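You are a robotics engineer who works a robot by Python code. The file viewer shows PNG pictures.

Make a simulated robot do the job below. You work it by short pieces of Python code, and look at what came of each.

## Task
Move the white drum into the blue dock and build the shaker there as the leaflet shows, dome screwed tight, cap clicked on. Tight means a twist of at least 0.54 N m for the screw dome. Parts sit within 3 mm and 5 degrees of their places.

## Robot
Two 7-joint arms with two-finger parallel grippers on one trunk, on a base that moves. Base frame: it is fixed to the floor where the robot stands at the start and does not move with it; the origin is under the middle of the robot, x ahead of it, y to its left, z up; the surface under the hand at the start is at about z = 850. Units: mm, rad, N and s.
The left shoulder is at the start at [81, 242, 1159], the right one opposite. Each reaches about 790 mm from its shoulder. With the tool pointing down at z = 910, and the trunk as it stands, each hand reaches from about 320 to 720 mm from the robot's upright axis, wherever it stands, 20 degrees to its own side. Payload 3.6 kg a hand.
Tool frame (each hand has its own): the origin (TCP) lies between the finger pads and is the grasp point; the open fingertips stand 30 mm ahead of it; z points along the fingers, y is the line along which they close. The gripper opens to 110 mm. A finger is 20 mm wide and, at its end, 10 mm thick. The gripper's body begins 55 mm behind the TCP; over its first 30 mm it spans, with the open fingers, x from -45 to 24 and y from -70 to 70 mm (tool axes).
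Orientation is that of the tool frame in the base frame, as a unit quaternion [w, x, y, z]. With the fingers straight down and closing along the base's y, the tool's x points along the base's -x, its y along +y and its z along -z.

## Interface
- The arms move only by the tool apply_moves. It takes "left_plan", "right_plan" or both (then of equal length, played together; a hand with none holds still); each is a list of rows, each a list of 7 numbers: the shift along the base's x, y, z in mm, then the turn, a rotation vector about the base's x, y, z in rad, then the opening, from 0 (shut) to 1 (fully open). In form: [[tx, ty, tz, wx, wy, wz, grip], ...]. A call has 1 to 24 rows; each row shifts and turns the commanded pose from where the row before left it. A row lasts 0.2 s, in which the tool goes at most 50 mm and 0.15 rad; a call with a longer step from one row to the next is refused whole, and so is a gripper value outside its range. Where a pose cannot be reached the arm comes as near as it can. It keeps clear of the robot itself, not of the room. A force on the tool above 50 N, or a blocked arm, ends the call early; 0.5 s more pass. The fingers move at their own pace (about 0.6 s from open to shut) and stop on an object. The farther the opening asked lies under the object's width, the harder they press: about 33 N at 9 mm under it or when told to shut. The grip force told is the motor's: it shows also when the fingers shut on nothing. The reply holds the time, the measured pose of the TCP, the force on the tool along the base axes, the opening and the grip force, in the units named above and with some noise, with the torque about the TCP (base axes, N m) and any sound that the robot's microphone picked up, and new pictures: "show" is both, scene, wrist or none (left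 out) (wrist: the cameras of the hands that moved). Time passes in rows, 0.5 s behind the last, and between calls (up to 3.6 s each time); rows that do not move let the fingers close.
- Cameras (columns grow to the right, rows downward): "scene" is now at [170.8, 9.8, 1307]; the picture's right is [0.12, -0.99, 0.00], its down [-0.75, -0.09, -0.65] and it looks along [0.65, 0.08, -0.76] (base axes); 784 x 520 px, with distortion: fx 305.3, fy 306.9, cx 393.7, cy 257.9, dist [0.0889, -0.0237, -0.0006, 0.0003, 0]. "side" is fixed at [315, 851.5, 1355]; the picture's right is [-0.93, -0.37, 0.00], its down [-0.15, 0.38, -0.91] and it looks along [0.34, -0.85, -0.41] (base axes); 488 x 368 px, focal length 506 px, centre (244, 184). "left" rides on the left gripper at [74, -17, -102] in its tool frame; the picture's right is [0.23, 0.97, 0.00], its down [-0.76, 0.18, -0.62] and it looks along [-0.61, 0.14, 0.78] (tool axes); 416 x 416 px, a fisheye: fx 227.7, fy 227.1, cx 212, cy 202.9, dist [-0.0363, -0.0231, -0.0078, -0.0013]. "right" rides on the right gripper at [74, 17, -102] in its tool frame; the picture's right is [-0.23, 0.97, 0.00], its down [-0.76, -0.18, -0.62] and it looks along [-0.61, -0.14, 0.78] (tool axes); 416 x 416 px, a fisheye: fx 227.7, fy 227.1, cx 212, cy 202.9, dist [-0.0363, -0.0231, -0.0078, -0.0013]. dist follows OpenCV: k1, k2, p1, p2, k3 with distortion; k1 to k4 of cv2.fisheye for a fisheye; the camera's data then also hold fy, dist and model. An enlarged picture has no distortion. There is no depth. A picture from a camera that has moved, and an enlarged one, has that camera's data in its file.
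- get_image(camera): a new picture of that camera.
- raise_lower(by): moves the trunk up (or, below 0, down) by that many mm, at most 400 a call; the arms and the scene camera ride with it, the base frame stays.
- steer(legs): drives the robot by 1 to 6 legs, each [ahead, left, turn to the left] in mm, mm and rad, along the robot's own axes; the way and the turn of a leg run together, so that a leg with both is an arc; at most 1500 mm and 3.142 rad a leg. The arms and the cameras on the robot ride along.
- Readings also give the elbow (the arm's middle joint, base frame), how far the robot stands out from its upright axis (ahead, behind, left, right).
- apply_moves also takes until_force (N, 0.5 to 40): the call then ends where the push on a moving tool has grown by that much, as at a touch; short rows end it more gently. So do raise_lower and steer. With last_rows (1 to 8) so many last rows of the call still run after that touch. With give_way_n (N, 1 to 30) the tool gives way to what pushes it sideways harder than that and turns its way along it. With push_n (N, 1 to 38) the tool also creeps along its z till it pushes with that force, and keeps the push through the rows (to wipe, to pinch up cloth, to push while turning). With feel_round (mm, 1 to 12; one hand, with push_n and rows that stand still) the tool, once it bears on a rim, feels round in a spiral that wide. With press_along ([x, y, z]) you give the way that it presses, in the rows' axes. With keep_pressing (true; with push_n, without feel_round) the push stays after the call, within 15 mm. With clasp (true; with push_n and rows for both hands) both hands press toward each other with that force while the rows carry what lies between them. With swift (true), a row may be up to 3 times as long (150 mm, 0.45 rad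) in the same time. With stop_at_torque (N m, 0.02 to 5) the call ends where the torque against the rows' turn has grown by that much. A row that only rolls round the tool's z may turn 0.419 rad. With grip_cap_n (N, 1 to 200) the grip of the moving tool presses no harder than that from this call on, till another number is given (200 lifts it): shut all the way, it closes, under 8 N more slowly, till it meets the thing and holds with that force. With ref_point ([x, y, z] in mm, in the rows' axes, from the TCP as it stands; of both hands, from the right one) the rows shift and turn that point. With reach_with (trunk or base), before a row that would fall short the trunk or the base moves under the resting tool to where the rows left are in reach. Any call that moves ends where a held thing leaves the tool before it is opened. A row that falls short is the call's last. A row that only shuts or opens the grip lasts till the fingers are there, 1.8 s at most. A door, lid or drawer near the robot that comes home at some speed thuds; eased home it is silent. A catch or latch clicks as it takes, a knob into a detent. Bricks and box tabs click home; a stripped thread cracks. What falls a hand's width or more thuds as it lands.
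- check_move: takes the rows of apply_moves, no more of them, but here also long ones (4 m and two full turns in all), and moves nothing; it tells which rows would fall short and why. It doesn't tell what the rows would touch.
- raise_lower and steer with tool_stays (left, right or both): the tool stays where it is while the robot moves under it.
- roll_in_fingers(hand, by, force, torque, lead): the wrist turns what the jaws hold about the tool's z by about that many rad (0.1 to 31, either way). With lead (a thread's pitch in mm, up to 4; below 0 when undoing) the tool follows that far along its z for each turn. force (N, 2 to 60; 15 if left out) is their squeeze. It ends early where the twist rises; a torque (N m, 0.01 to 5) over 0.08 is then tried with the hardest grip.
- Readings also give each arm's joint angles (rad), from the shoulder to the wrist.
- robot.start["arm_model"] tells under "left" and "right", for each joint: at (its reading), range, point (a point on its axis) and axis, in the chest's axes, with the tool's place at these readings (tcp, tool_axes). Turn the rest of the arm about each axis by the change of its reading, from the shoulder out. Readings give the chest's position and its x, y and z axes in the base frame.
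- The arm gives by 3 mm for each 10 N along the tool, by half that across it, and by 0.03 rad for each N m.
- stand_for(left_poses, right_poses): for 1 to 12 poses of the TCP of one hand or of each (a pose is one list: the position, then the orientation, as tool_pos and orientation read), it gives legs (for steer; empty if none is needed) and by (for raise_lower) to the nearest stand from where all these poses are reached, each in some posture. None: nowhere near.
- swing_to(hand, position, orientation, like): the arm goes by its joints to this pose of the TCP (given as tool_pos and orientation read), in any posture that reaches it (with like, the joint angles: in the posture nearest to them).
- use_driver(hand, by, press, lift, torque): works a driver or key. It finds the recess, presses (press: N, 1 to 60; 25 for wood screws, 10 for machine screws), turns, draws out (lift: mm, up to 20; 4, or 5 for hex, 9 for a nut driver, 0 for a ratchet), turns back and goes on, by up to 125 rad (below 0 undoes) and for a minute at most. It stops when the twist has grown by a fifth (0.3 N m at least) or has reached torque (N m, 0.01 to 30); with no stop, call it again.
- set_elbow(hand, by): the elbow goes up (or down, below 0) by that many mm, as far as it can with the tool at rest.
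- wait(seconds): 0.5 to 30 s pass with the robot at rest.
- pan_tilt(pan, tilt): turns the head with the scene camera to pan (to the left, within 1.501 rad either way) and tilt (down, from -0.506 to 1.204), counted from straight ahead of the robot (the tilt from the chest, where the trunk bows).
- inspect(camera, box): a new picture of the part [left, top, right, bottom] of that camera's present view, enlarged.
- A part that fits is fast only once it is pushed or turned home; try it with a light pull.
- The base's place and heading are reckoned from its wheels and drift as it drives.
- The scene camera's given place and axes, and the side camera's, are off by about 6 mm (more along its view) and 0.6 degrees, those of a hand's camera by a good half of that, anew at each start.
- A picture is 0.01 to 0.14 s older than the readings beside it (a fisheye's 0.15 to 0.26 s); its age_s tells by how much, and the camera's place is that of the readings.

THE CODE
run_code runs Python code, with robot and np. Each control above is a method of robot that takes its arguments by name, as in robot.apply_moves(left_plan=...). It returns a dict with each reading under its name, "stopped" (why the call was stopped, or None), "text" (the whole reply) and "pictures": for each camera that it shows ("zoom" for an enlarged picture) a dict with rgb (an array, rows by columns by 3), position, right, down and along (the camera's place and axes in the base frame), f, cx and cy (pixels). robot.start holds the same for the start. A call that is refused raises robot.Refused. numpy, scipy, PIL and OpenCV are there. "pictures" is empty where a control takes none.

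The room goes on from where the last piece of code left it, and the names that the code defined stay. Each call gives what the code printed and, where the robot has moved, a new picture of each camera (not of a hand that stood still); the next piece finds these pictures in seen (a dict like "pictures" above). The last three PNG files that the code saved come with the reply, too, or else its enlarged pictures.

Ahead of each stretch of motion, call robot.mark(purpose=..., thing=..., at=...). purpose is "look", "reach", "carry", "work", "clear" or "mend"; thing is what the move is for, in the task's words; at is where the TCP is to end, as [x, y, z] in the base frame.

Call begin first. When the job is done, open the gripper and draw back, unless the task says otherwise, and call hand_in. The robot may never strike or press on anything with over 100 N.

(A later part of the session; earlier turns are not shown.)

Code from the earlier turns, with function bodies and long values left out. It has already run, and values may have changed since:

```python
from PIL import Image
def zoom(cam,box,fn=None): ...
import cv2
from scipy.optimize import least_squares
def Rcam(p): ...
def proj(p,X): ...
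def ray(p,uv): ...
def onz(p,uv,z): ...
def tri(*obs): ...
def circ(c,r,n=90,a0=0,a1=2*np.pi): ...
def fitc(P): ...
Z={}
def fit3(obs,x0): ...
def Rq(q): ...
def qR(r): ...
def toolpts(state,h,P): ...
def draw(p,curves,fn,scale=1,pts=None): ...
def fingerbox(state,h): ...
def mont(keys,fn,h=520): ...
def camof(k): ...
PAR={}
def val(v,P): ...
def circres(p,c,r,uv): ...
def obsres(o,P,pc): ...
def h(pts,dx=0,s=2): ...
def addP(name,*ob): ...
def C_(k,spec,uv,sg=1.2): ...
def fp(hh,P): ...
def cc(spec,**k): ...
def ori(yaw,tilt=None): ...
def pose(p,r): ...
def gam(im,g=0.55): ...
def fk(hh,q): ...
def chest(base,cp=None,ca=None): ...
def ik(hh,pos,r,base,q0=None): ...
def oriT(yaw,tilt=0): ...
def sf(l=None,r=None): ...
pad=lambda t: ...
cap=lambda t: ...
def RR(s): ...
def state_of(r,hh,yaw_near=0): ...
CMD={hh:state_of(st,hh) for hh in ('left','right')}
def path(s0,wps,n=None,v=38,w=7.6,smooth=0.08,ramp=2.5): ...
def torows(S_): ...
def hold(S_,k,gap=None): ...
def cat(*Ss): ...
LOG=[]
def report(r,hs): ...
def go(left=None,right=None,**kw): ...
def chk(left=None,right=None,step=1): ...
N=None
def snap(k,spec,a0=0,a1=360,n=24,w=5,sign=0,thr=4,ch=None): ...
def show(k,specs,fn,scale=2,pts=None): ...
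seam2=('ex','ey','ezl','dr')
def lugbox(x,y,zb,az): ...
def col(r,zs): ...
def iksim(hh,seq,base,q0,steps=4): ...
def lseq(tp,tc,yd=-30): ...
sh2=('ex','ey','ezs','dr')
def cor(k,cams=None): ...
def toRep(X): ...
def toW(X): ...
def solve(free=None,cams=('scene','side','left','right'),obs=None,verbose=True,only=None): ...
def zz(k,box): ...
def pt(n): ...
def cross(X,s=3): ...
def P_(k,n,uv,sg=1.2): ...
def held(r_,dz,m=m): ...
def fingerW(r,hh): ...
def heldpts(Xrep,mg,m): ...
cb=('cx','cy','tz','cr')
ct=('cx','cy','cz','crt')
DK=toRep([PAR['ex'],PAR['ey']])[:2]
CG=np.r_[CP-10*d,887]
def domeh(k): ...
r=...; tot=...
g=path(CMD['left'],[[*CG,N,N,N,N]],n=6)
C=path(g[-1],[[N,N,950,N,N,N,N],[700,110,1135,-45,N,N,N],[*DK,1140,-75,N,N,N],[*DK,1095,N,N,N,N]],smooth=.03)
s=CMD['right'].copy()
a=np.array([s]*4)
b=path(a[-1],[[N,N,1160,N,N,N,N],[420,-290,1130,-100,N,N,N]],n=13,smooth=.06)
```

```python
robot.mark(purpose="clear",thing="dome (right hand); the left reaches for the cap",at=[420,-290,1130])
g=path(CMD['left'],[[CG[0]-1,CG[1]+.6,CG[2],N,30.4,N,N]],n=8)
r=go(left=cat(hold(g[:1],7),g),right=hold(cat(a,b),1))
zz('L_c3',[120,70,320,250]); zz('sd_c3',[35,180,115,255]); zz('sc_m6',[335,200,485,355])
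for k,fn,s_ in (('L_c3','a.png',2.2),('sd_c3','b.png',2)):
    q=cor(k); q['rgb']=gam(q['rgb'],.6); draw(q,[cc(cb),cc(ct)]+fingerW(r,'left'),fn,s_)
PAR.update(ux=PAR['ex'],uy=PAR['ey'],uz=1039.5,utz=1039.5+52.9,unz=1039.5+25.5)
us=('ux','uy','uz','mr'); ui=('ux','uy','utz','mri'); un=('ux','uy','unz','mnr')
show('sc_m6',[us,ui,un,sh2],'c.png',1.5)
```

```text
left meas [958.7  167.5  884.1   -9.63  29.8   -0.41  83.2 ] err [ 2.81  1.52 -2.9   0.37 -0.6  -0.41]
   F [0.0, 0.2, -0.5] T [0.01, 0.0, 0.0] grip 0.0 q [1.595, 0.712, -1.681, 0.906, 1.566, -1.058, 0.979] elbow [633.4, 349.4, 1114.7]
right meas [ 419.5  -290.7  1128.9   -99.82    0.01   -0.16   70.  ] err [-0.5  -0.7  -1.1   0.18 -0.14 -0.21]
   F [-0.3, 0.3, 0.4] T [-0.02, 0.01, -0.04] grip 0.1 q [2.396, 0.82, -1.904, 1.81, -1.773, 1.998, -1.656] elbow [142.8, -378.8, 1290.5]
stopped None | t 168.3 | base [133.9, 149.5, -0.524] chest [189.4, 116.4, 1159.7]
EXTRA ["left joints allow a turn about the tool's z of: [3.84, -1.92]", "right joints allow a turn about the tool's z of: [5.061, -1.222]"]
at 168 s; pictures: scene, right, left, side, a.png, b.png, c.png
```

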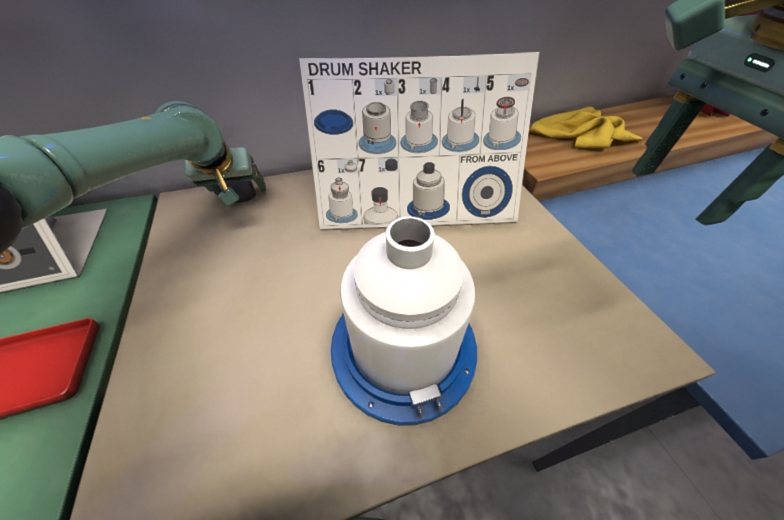

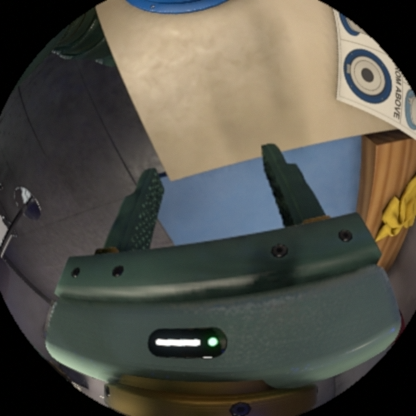

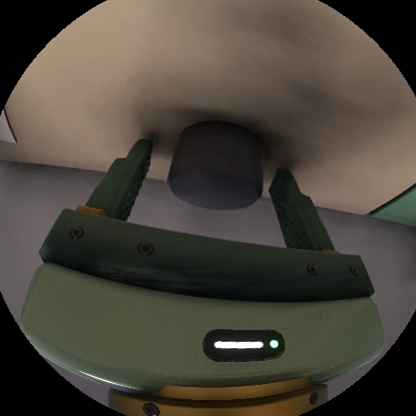

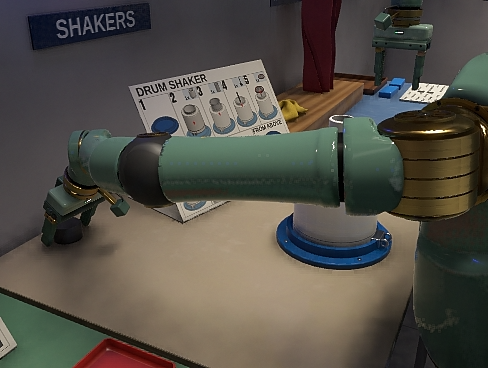

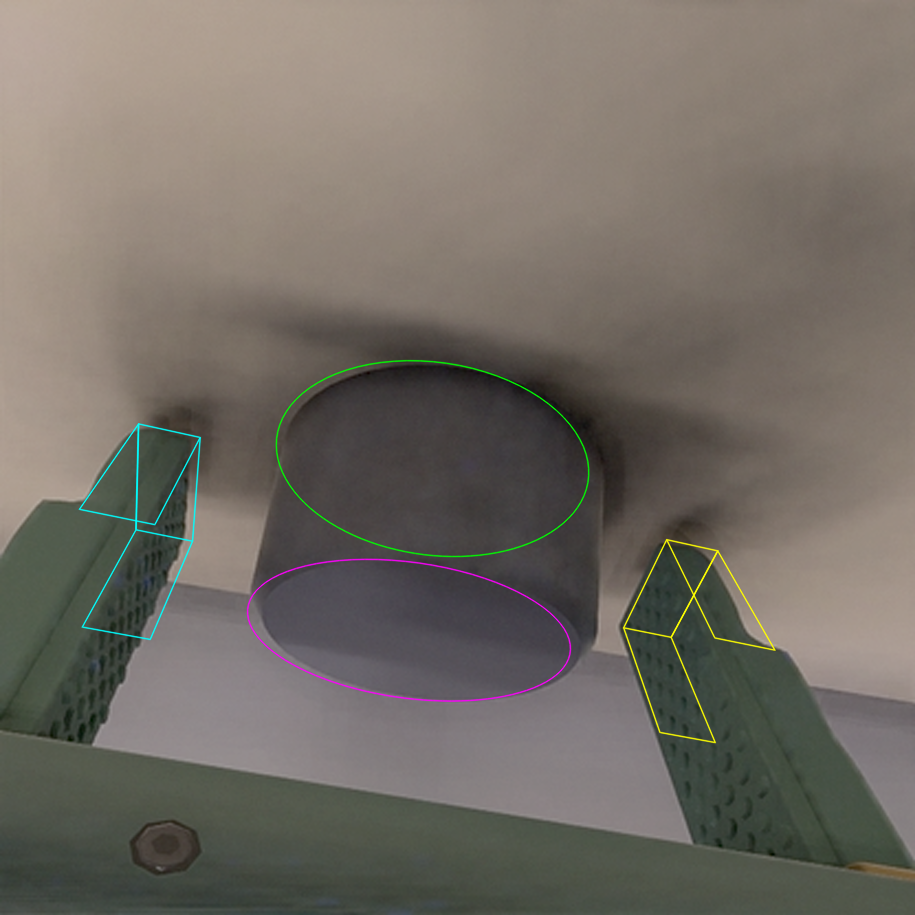

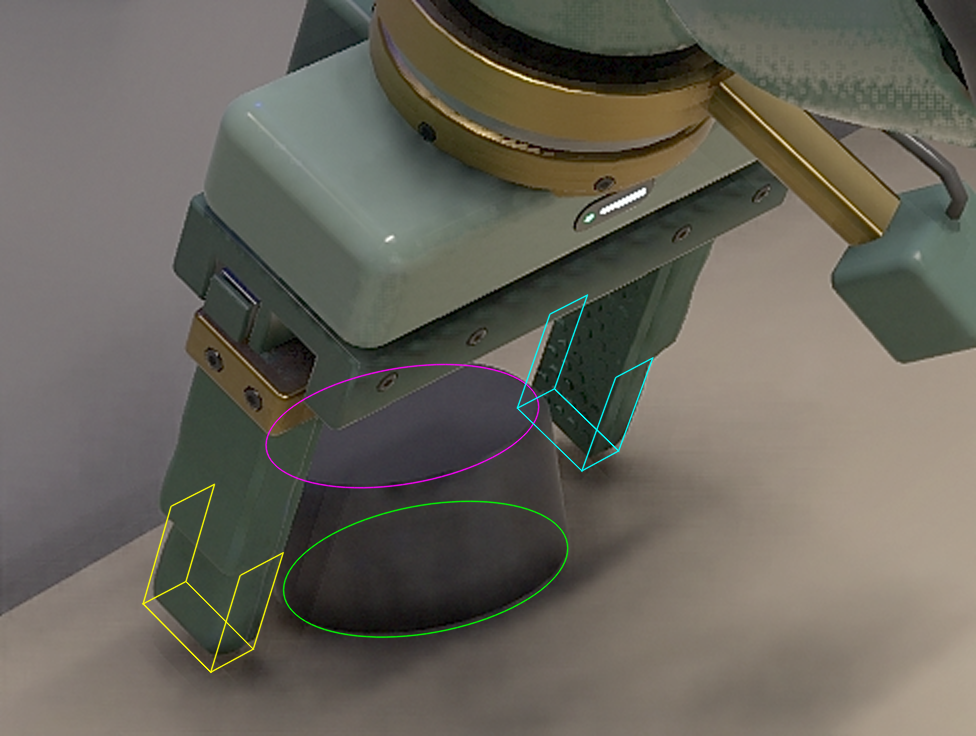

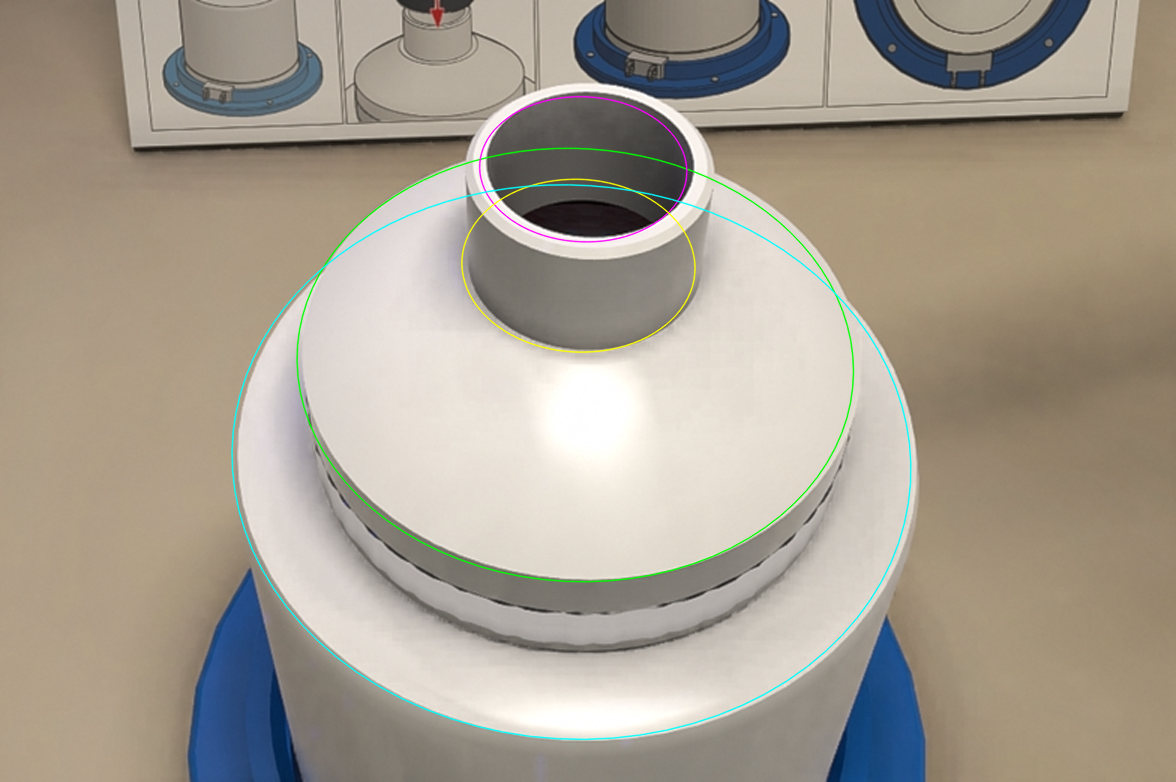

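```python
uv=snap('sc_m6',ui,0,360,20,w=8); uv2=snap('sc_m6',us,95,215,12,w=7,sign=-1,thr=2)
PAR['utz']=1039.5+52.9
solve(['ux','uy'],cams=(),obs=[('c','sc_m6',ui,uv,1.),('c','sc_m6',us,uv2,1.)])
NK=toRep([PAR['ux'],PAR['uy']])[:2]; print(NK)
robot.mark(purpose="reach",thing="cap",at=[958,167.5,886])
s=CMD['left'].copy(); a=np.array([s]*6); a[1:,6]=[70,58,45,0,0]; a[1:,2]+=[1,1.8,1.8,1.8,1.8]; a[1:,5]+=[.2,.35,.35,.35,.35]; a[1:,1]+=.4
r=go(left=a); cg=state_of(r,'left',-10)
zz('L_c4',[120,70,320,250]); zz('sd_c4',[35,180,115,255])
for k,fn,s_ in (('L_c4','a.png',2.2),('sd_c4','b.png',2)):
    q=cor(k); q['rgb']=gam(q['rgb'],.6); draw(q,[cc(cb),cc(ct)]+fingerW(r,'left'),fn,s_)
```

```text
ux=482.02±0.1, uy=-27.21±0.1
[479.26 -28.6 ]
left meas [958.9  168.1  885.5  -10.03  29.9    0.18  55.4 ] err [ 3.01  1.72 -3.3  -0.03 -0.5  -0.17]
   F [0.4, 0.2, 1.9] T [-0.04, -0.05, -0.04] grip 32.8 q [1.597, 0.71, -1.681, 0.904, 1.562, -1.066, 0.983] elbow [636.5, 348.6, 1115.8]
stopped None | t 169.7 | base [133.9, 149.5, -0.524] chest [189.2, 116.3, 1159.7]
EXTRA ["left joints allow a turn about the tool's z of: [4.014, -1.92]"]
at 170 s; pictures: scene, left, side, a.png, b.png
```

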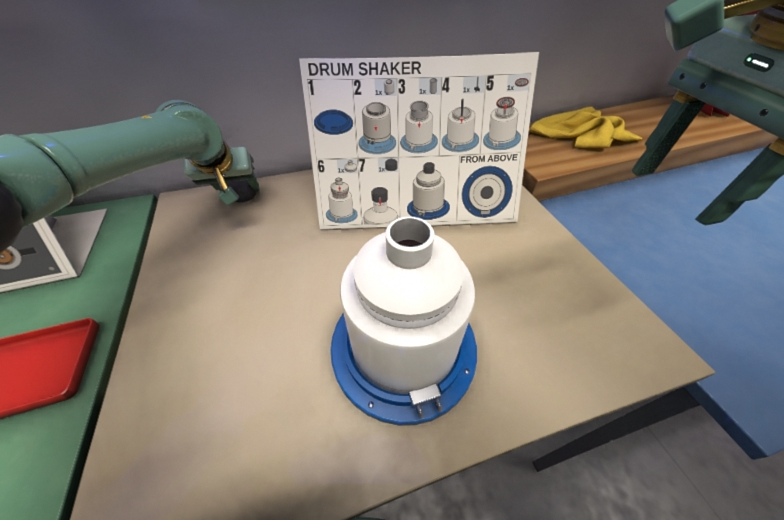

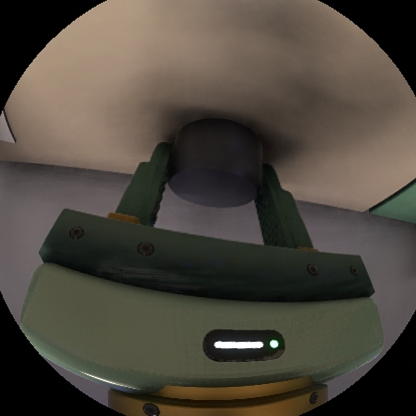

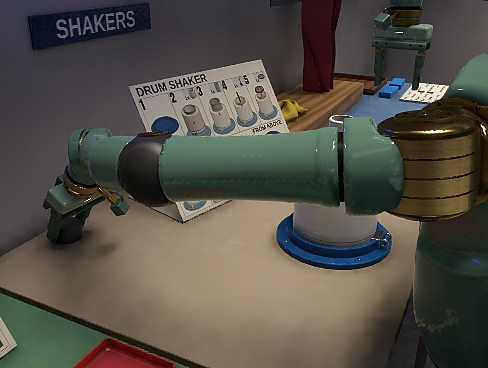

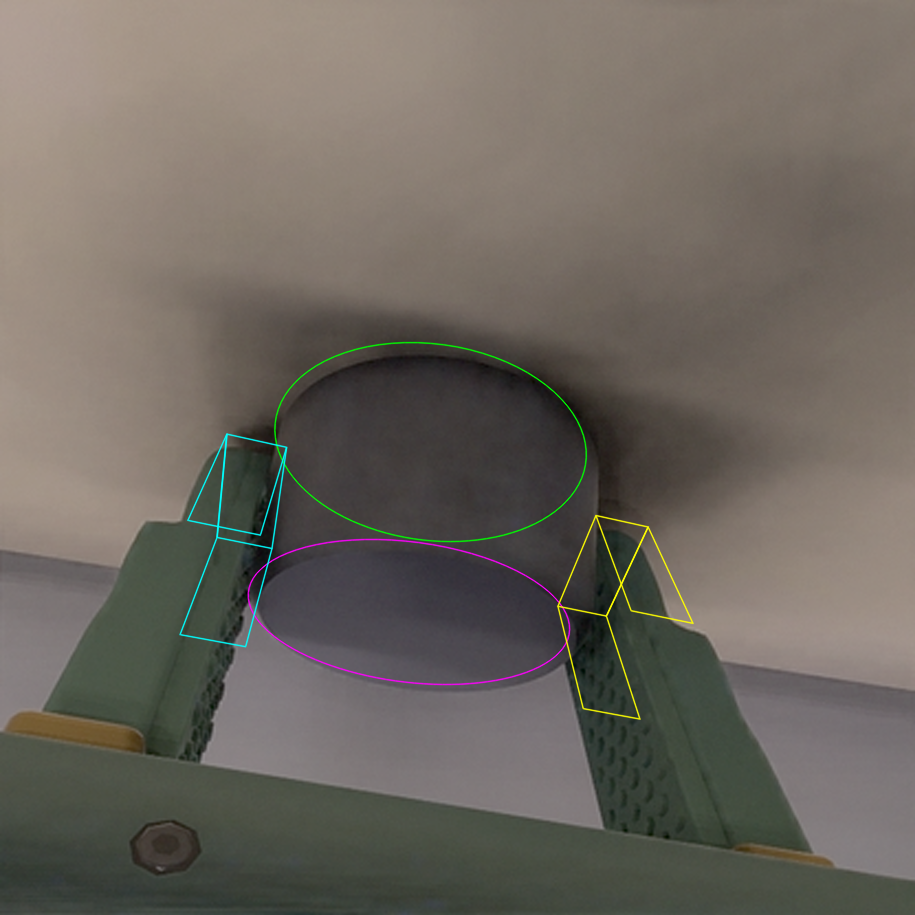

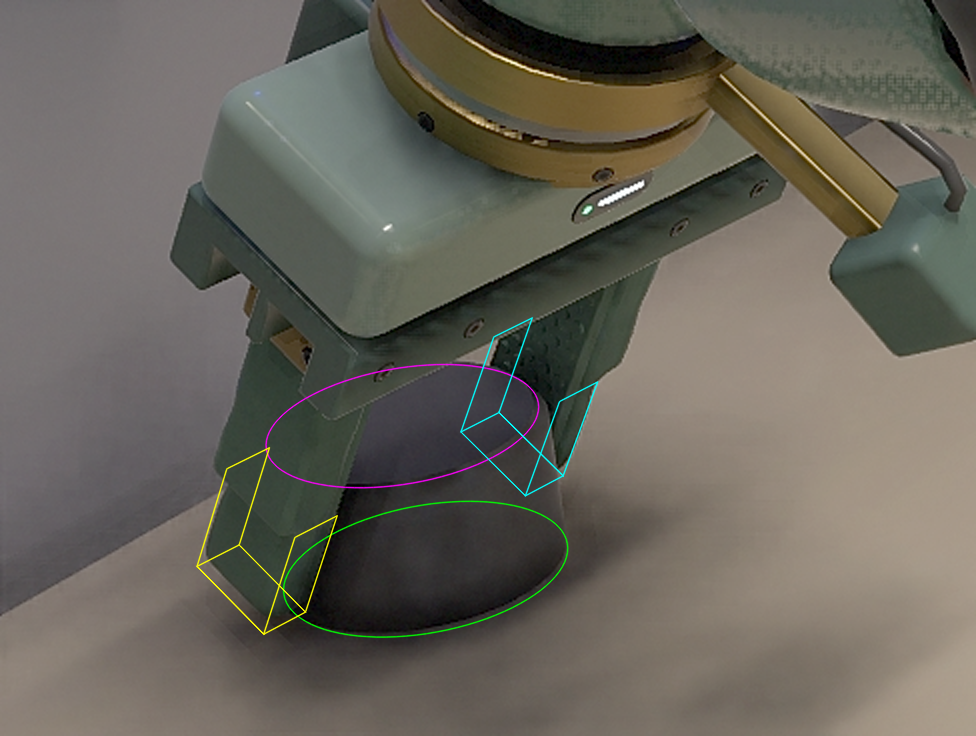

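```python
yd=-72; d=np.array([np.cos(np.radians(yd)),np.sin(np.radians(yd))]); TG=NK-9*d-[.8,.6]
robot.mark(purpose="carry",thing="cap",at=[float(TG[0]),float(TG[1]),1105])
C=path(CMD['left'],[[s[0]-12,s[1]+2,950,N,N,N,N],[690,105,1140,-42,N,N,N],[TG[0]+8,TG[1]+5,1150,yd,N,N,N],[*TG,1138,yd,N,N,N]],n=22,smooth=.04)
print(np.linalg.norm(np.diff(C[:,:3],axis=0),axis=1).max())
t=robot.check_move(left_plan=torows(C))['text']; print(t)
if t.startswith('every'):
    r=go(left=hold(C,2))
    zz('sc_c5',[360,150,465,275]); zz('L_c5',[140,70,290,220]); zz('sd_c5',[305,70,385,150])
    m=state_of(r,'left',-70)
    d0=np.array([np.cos(np.radians(-10)),np.sin(np.radians(-10))]); CB=cg[:2]+9*d0
    cs=[heldpts(circ([*CB,850],27.6),cg,m),heldpts(circ([*CB,881.6],26),cg,m),cc(ui),cc(un),circ([PAR['ux'],PAR['uy'],PAR['utz']-2],24)]
    print(toRep(heldpts([[*CB,850]],cg,m)[0]),NK)
    for k,fn,s_ in (('sc_c5','a.png',2),('L_c5','b.png',2.4),('sd_c5','c.png',2)):
        q=cor(k); q['rgb']=gam(q['rgb'],.7); draw(q,cs,fn,s_)
```

```text
32.82900364682145
every row is in reach
left meas [ 477.3   -19.9  1134.8   -71.62   29.84    0.24   55.4 ] err [ 1.62  0.74 -3.2   0.38 -0.56 -0.11]
   F [-0.2, 0.5, -0.1] T [-0.02, -0.05, -0.01] grip 33.1 q [2.231, 0.543, -1.497, 2.26, 2.093, -1.529, 1.52] elbow [609.0, 311.5, 1293.8]
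stopped None | t 174.6 | base [133.9, 149.5, -0.524] chest [189.3, 116.4, 1159.9]
EXTRA ["left joints allow a turn about the tool's z of: [5.236, -1.92]"]
[ 480.16  -28.39 1099.29] [479.26 -28.6 ]
at 175 s; pictures: scene, left, side, a.png, b.png, c.png
```

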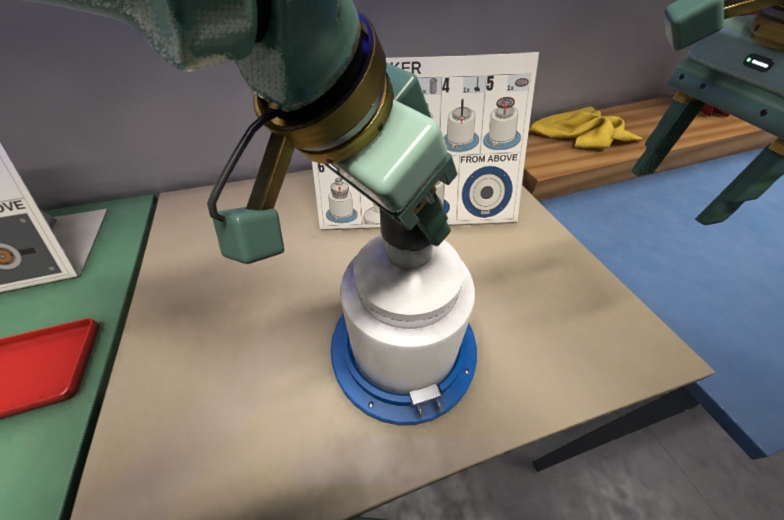

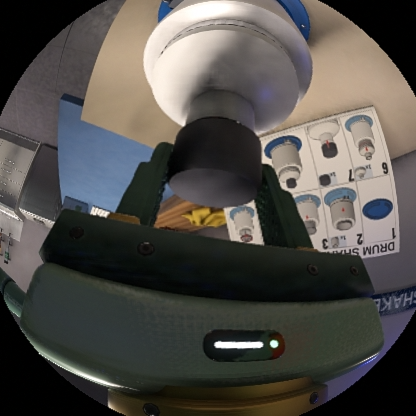

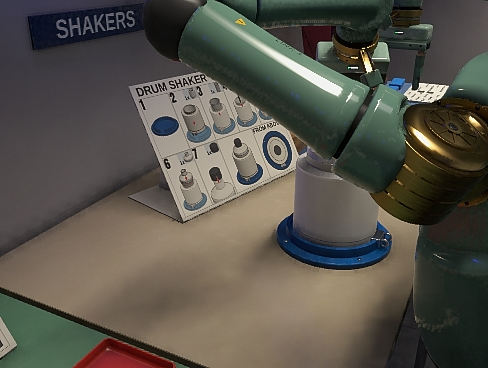

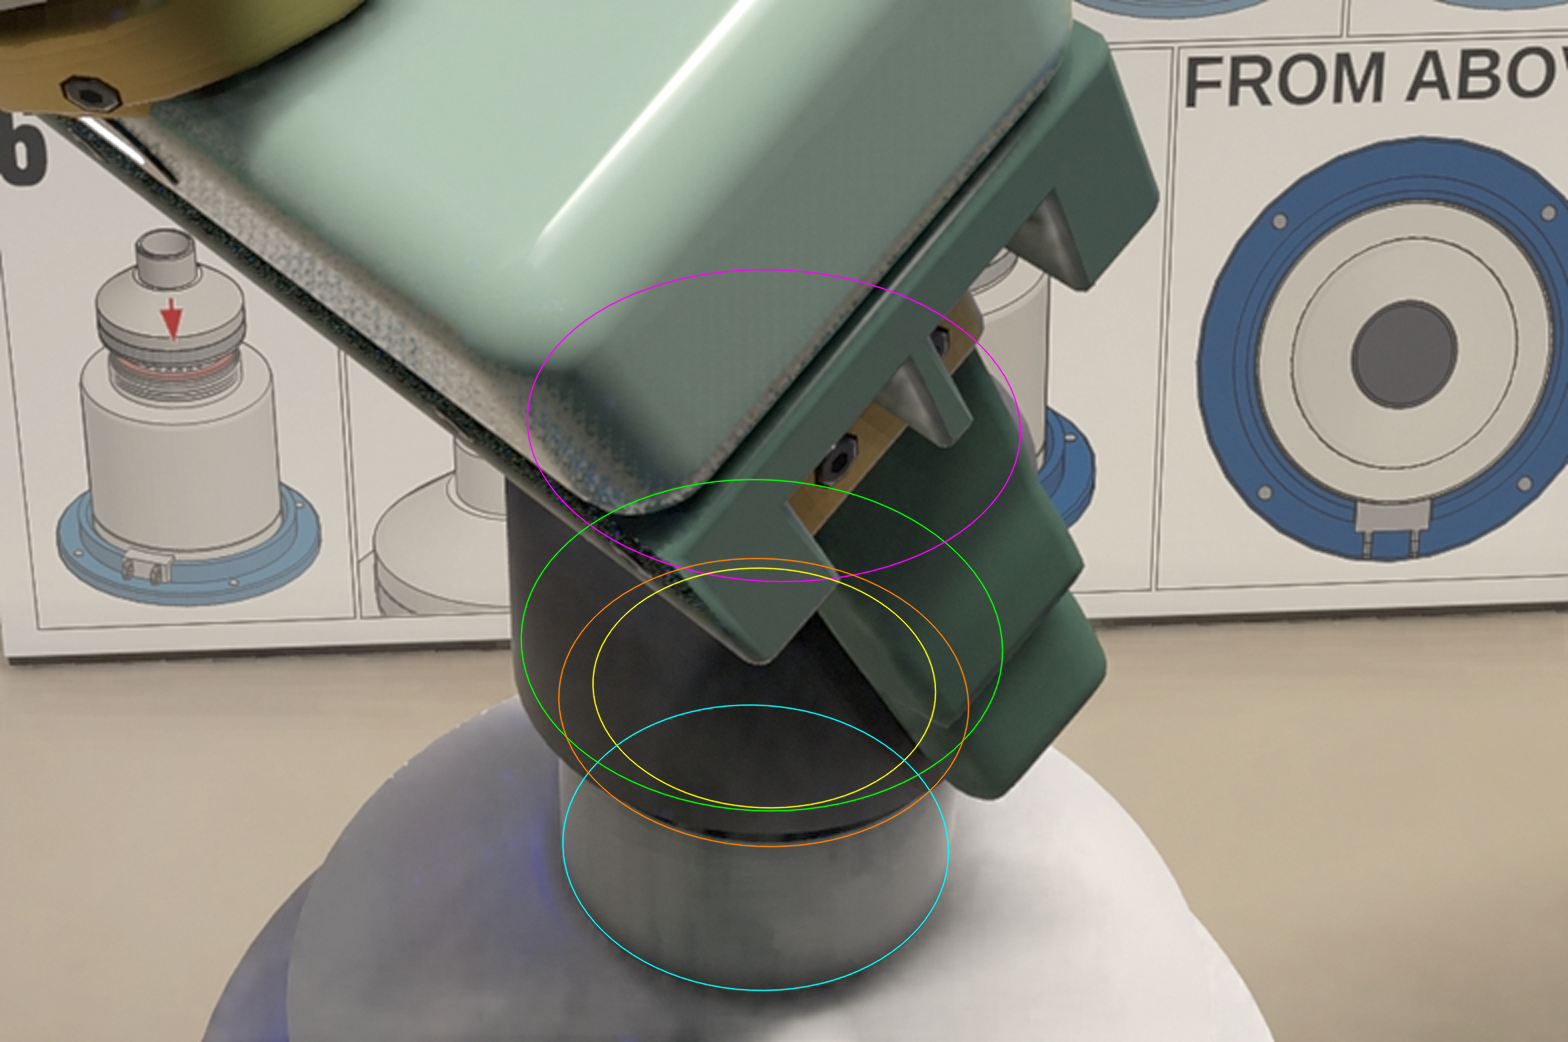

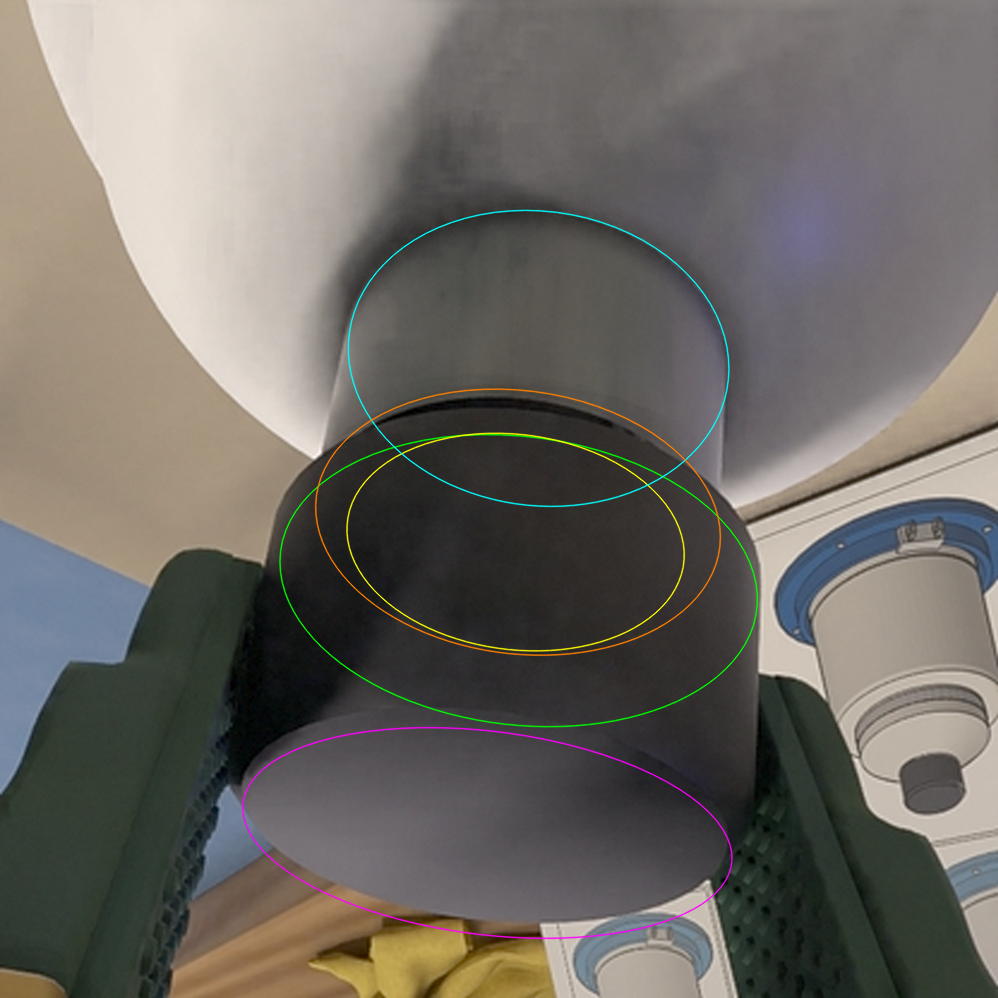

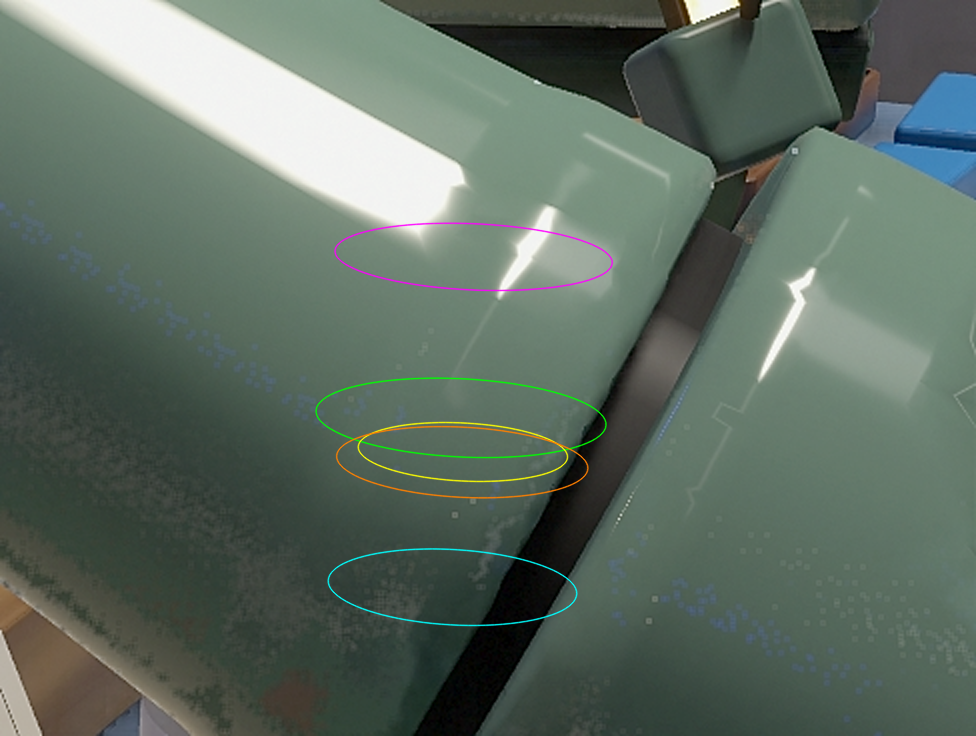

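```python
Image.fromarray(gam(cv2.resize(Z['L_c5']['rgb'],None,fx=2.4,fy=2.4,interpolation=cv2.INTER_CUBIC),.5)).save('a.png')
Image.fromarray(gam(cv2.resize(Z['sc_c5']['rgb'],None,fx=2,fy=2,interpolation=cv2.INTER_CUBIC),.5)[400:1040,400:1150]).save('b.png')
sc5,L5=cor('sc_c5'),cor('L_c5')
def sil(p,uv,c,rr):
    v=ray(p,uv)[:,:2]; v/=np.linalg.norm(v,axis=1)[:,None]; w=np.array(c)-p['position'][:2]
    return np.abs(v[:,0]*w[1]-v[:,1]*w[0])-rr
def fres(x):
    c=[x[0],x[1],x[2]]
    return np.r_[circres(sc5,c,x[3]-.7,np.array(h([(560,760),(640,812),(760,832),(870,822)])))/4.3,
                 circres(L5,c,x[3]-.7,np.array(h([(290,490),(350,440),(420,414),(500,409),(600,426),(690,472),(745,520)],0,2.4)))/3.5,
                 sil(sc5,h([(511,620),(506,485)]),x[:2],x[3]),sil(L5,h([(761,600),(758,690),(270,545)],0,2.4),x[:2],x[3]),
                 circres(L5,[x[0],x[1],x[4]],x[5],np.array(h([(245,790),(400,722),(560,735),(725,850),(520,918),(330,880)],0,2.4)))/8]
s_=least_squares(fres,[482,-27,1097,28.5,1129,26]); print(s_.x,s_.fun)
def nres(x): return np.r_[sil(sc5,h([(559,790),(954,815)]),x[:2],x[2]),sil(L5,h([(323,448),(345,330),(723,470),(727,380)],0,2.4),x[:2],x[2])]
n_=least_squares(nres,[482,-27,24]); print(n_.x,n_.fun,PAR['ux'],PAR['uy'])
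```

```text
[ 482.2   -26.61 1096.75   28.45 1129.82   25.17] [-0.48 -0.46  0.09 -0.56 -0.12  0.29  0.1   0.25  0.28  0.45 -0.52  0.02 -0.12 -0.11 -0.1  -0.28 -0.14  0.23  0.12 -0.22  0.36  0.11]
[481.58 -26.85  24.06] [ 0.    0.   -0.12  0.12  0.03 -0.03] 482.0160349493283 -27.20511174130688
at 175 s; pictures: a.png, b.png
```

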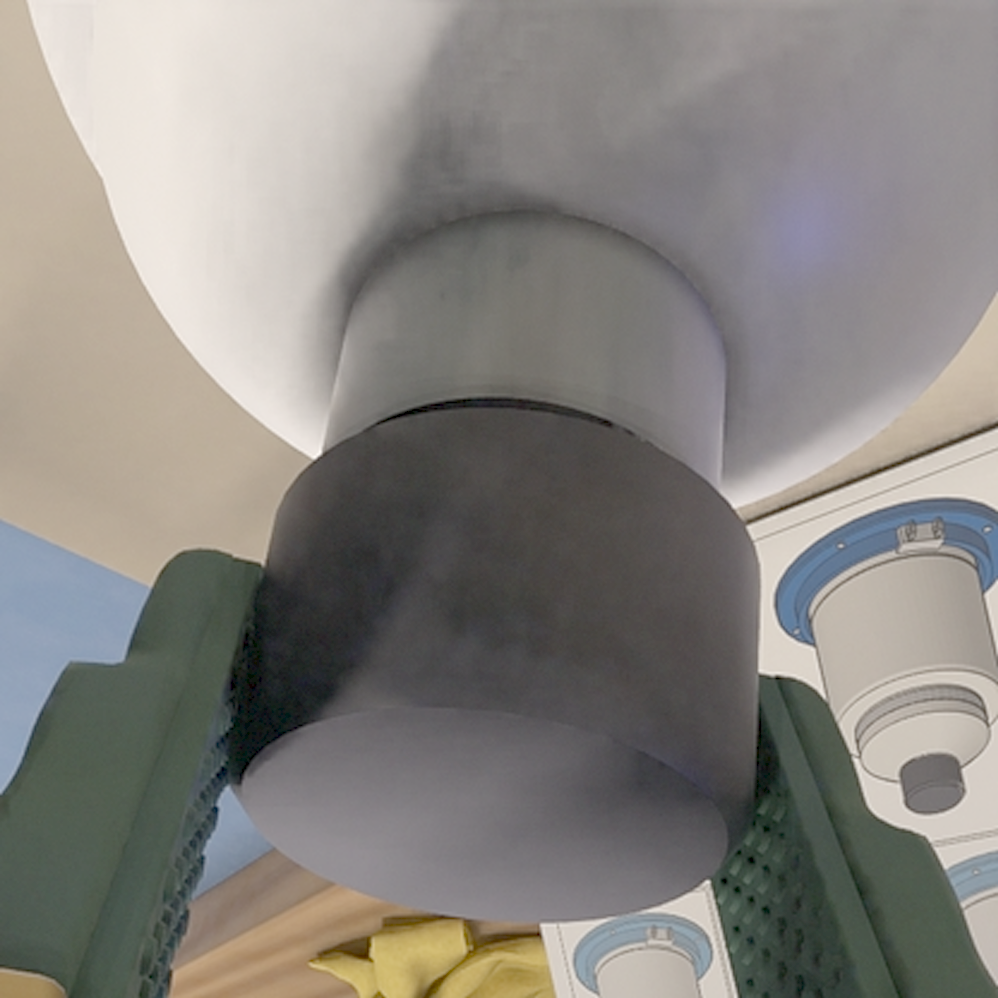

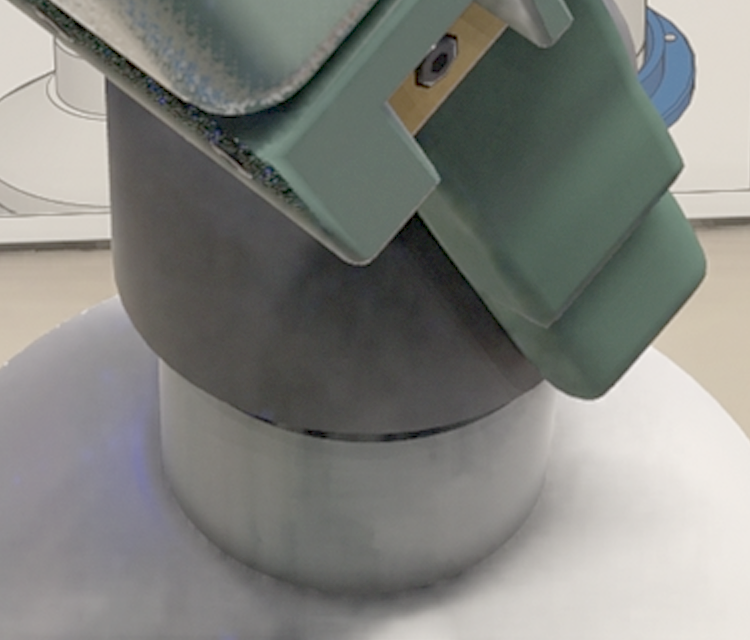

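```python
robot.mark(purpose="work",thing="cap",at=[477,-20,1105])
s=CMD['left']
C=path(s,[[s[0]-.6,s[1]-.25,s[2]-2,N,N,N,N],[N,N,s[2]-40,N,N,N,N]],n=18,ramp=1.5,smooth=.02)
r=go(left=hold(C,2),until_force=22)
zz('sc_c6',[360,175,465,300]); zz('L_c6',[140,70,290,220])
Image.fromarray(gam(cv2.resize(Z['L_c6']['rgb'],None,fx=2.4,fy=2.4,interpolation=cv2.INTER_CUBIC),.5)).save('a.png')
Image.fromarray(gam(Z['sc_c6']['rgb'],.6)).save('b.png')
```

```text
left meas [ 477.2   -20.   1103.6   -71.81   30.15    0.07   55.4 ] err [ 2.12  0.89  5.6   0.19 -0.25 -0.28]
   F [0.2, -0.1, 18.5] T [0.08, 0.04, -0.03] grip 33.3 q [2.168, 0.541, -1.539, 2.314, 1.969, -1.497, 1.564] elbow [616.7, 306.9, 1274.0]
stopped None | t 178.8 | base [133.9, 149.4, -0.524] chest [188.8, 115.8, 1160.2]
EXTRA ["left joints allow a turn about the tool's z of: [5.236, -1.571]", 'heard: snap']
at 179 s; pictures: scene, left, side, a.png, b.png
```

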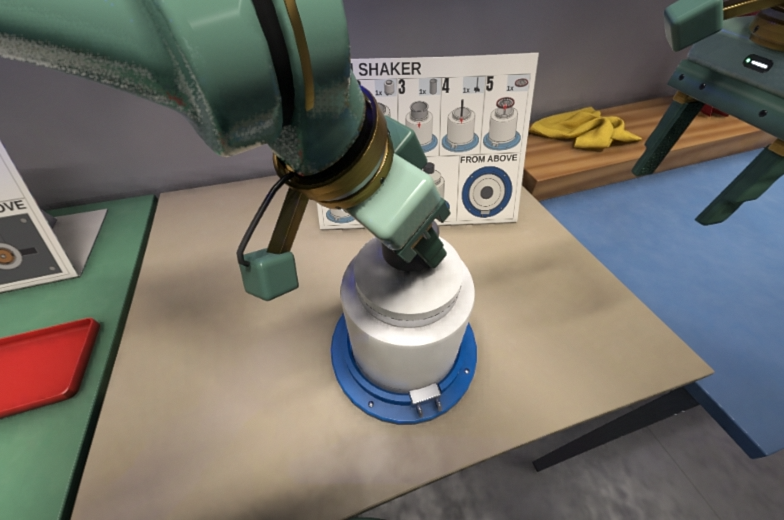

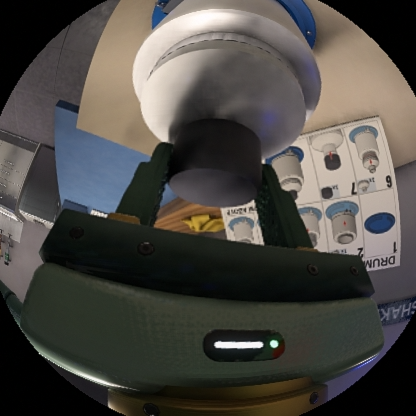

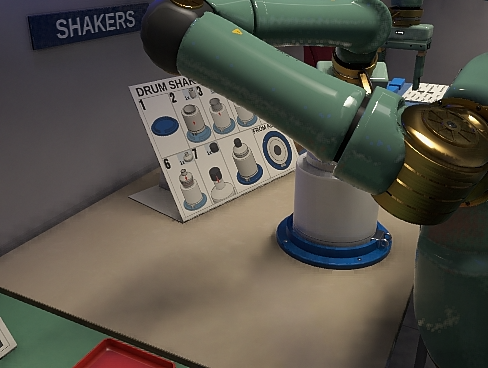

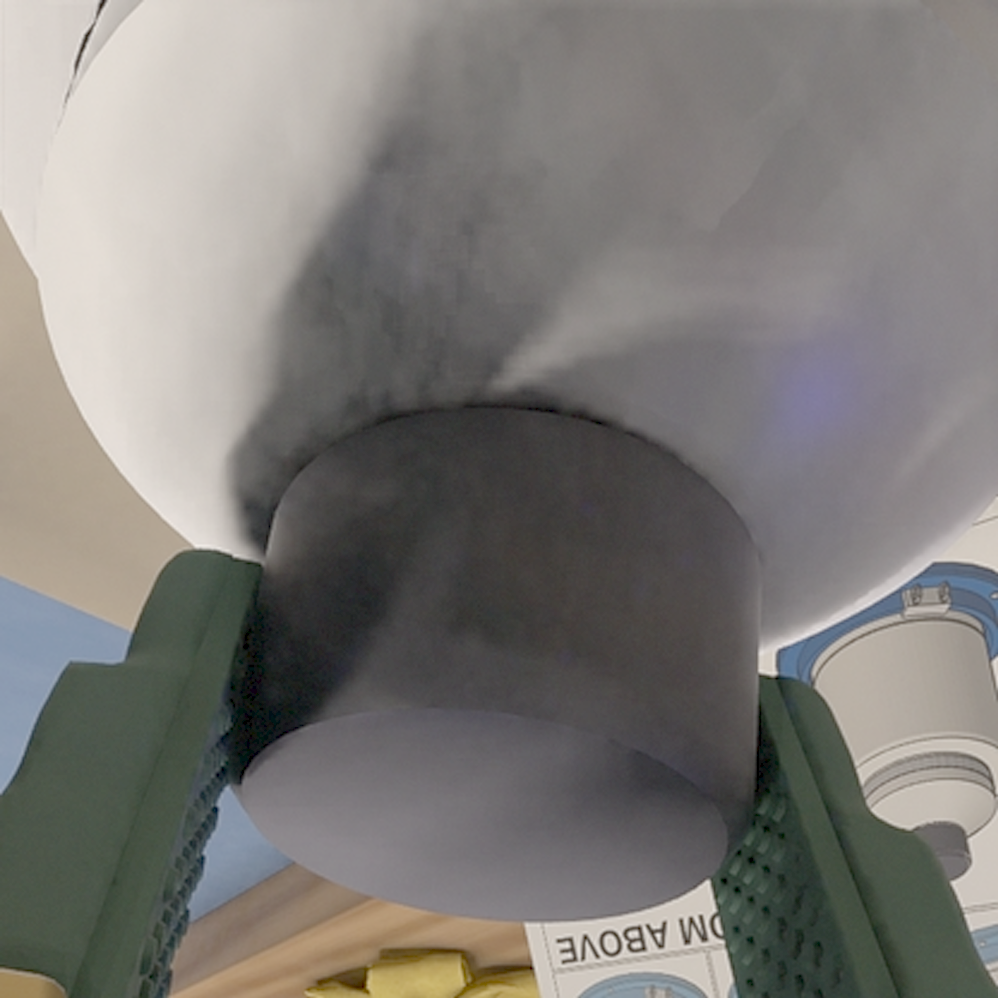

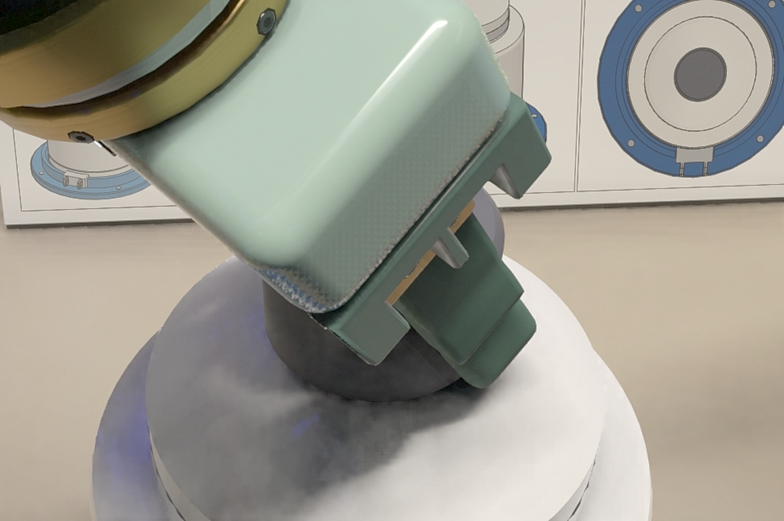

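```python
s=CMD['left']
C=path(s,[[N,N,1108.2,N,N,N,N]],n=5,ramp=1.5)
r=go(left=hold(C,3))
```

```text
left meas [ 478.3   -20.3  1105.    -71.55   29.88   -0.04   55.4 ] err [ 3.22  0.59 -3.2   0.45 -0.52 -0.39]
   F [-0.7, 1.2, -7.6] T [0.09, 0.07, -0.05] grip 33.1 q [2.171, 0.538, -1.539, 2.307, 1.981, -1.497, 1.557] elbow [616.4, 306.0, 1273.6]
stopped None | t 180.5 | base [133.9, 149.5, -0.524] chest [189.0, 116.0, 1159.7]
EXTRA ["left joints allow a turn about the tool's z of: [5.236, -1.571]"]
at 181 s; pictures: scene, side
```

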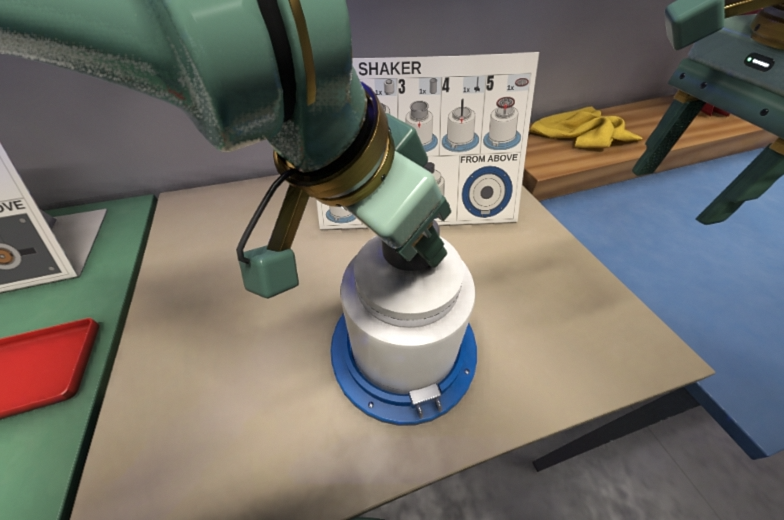

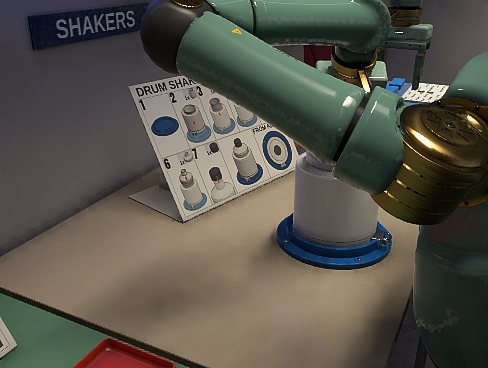

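```python
robot.mark(purpose="clear",thing="cap",at=[560,190,1160])
s=CMD['left'].copy(); a=np.array([s]*6); a[1:,2]-=[2,3.2,3.2,3.2,3.2]; a[1:,6]=[0,0,68,84,84]
b=path(a[-1],[[s[0]-8,s[1]+25,1165,N,N,N,N],[560,190,1165,-55,20,0,N]],n=11,smooth=.08)
r=go(left=hold(cat(a,b),1))
zz('sc_f',[320,195,495,430]); zz('sd_f2',[265,95,405,280])
PAR.update(wx=PAR['ux'],wy=PAR['uy'],wz=1098.,wr=25.2); wt=('wx','wy','wz','wr')
show('sc_f',[wt,us,sh2,seam2],'a.png',2); Image.fromarray(cv2.resize(Z['sd_f2']['rgb'],None,fx=2,fy=2,interpolation=cv2.INTER_CUBIC)).save('b.png')
```

```text
left meas [ 563.3   192.8  1163.9   -54.95   19.63   -0.31   84.7 ] err [ 3.3   2.8  -1.1   0.05 -0.37 -0.31]
   F [-0.2, 0.5, -0.1] T [0.02, -0.01, 0.01] grip 0.0 q [2.468, 1.237, -1.567, 2.36, 2.656, -1.974, 1.398] elbow [553.4, 512.7, 1240.0]
stopped None | t 184.5 | base [133.9, 149.5, -0.524] chest [188.6, 116.3, 1159.8]
EXTRA ["left joints allow a turn about the tool's z of: [4.712, -1.745]"]
at 185 s; pictures: scene, left, side, a.png, b.png
```

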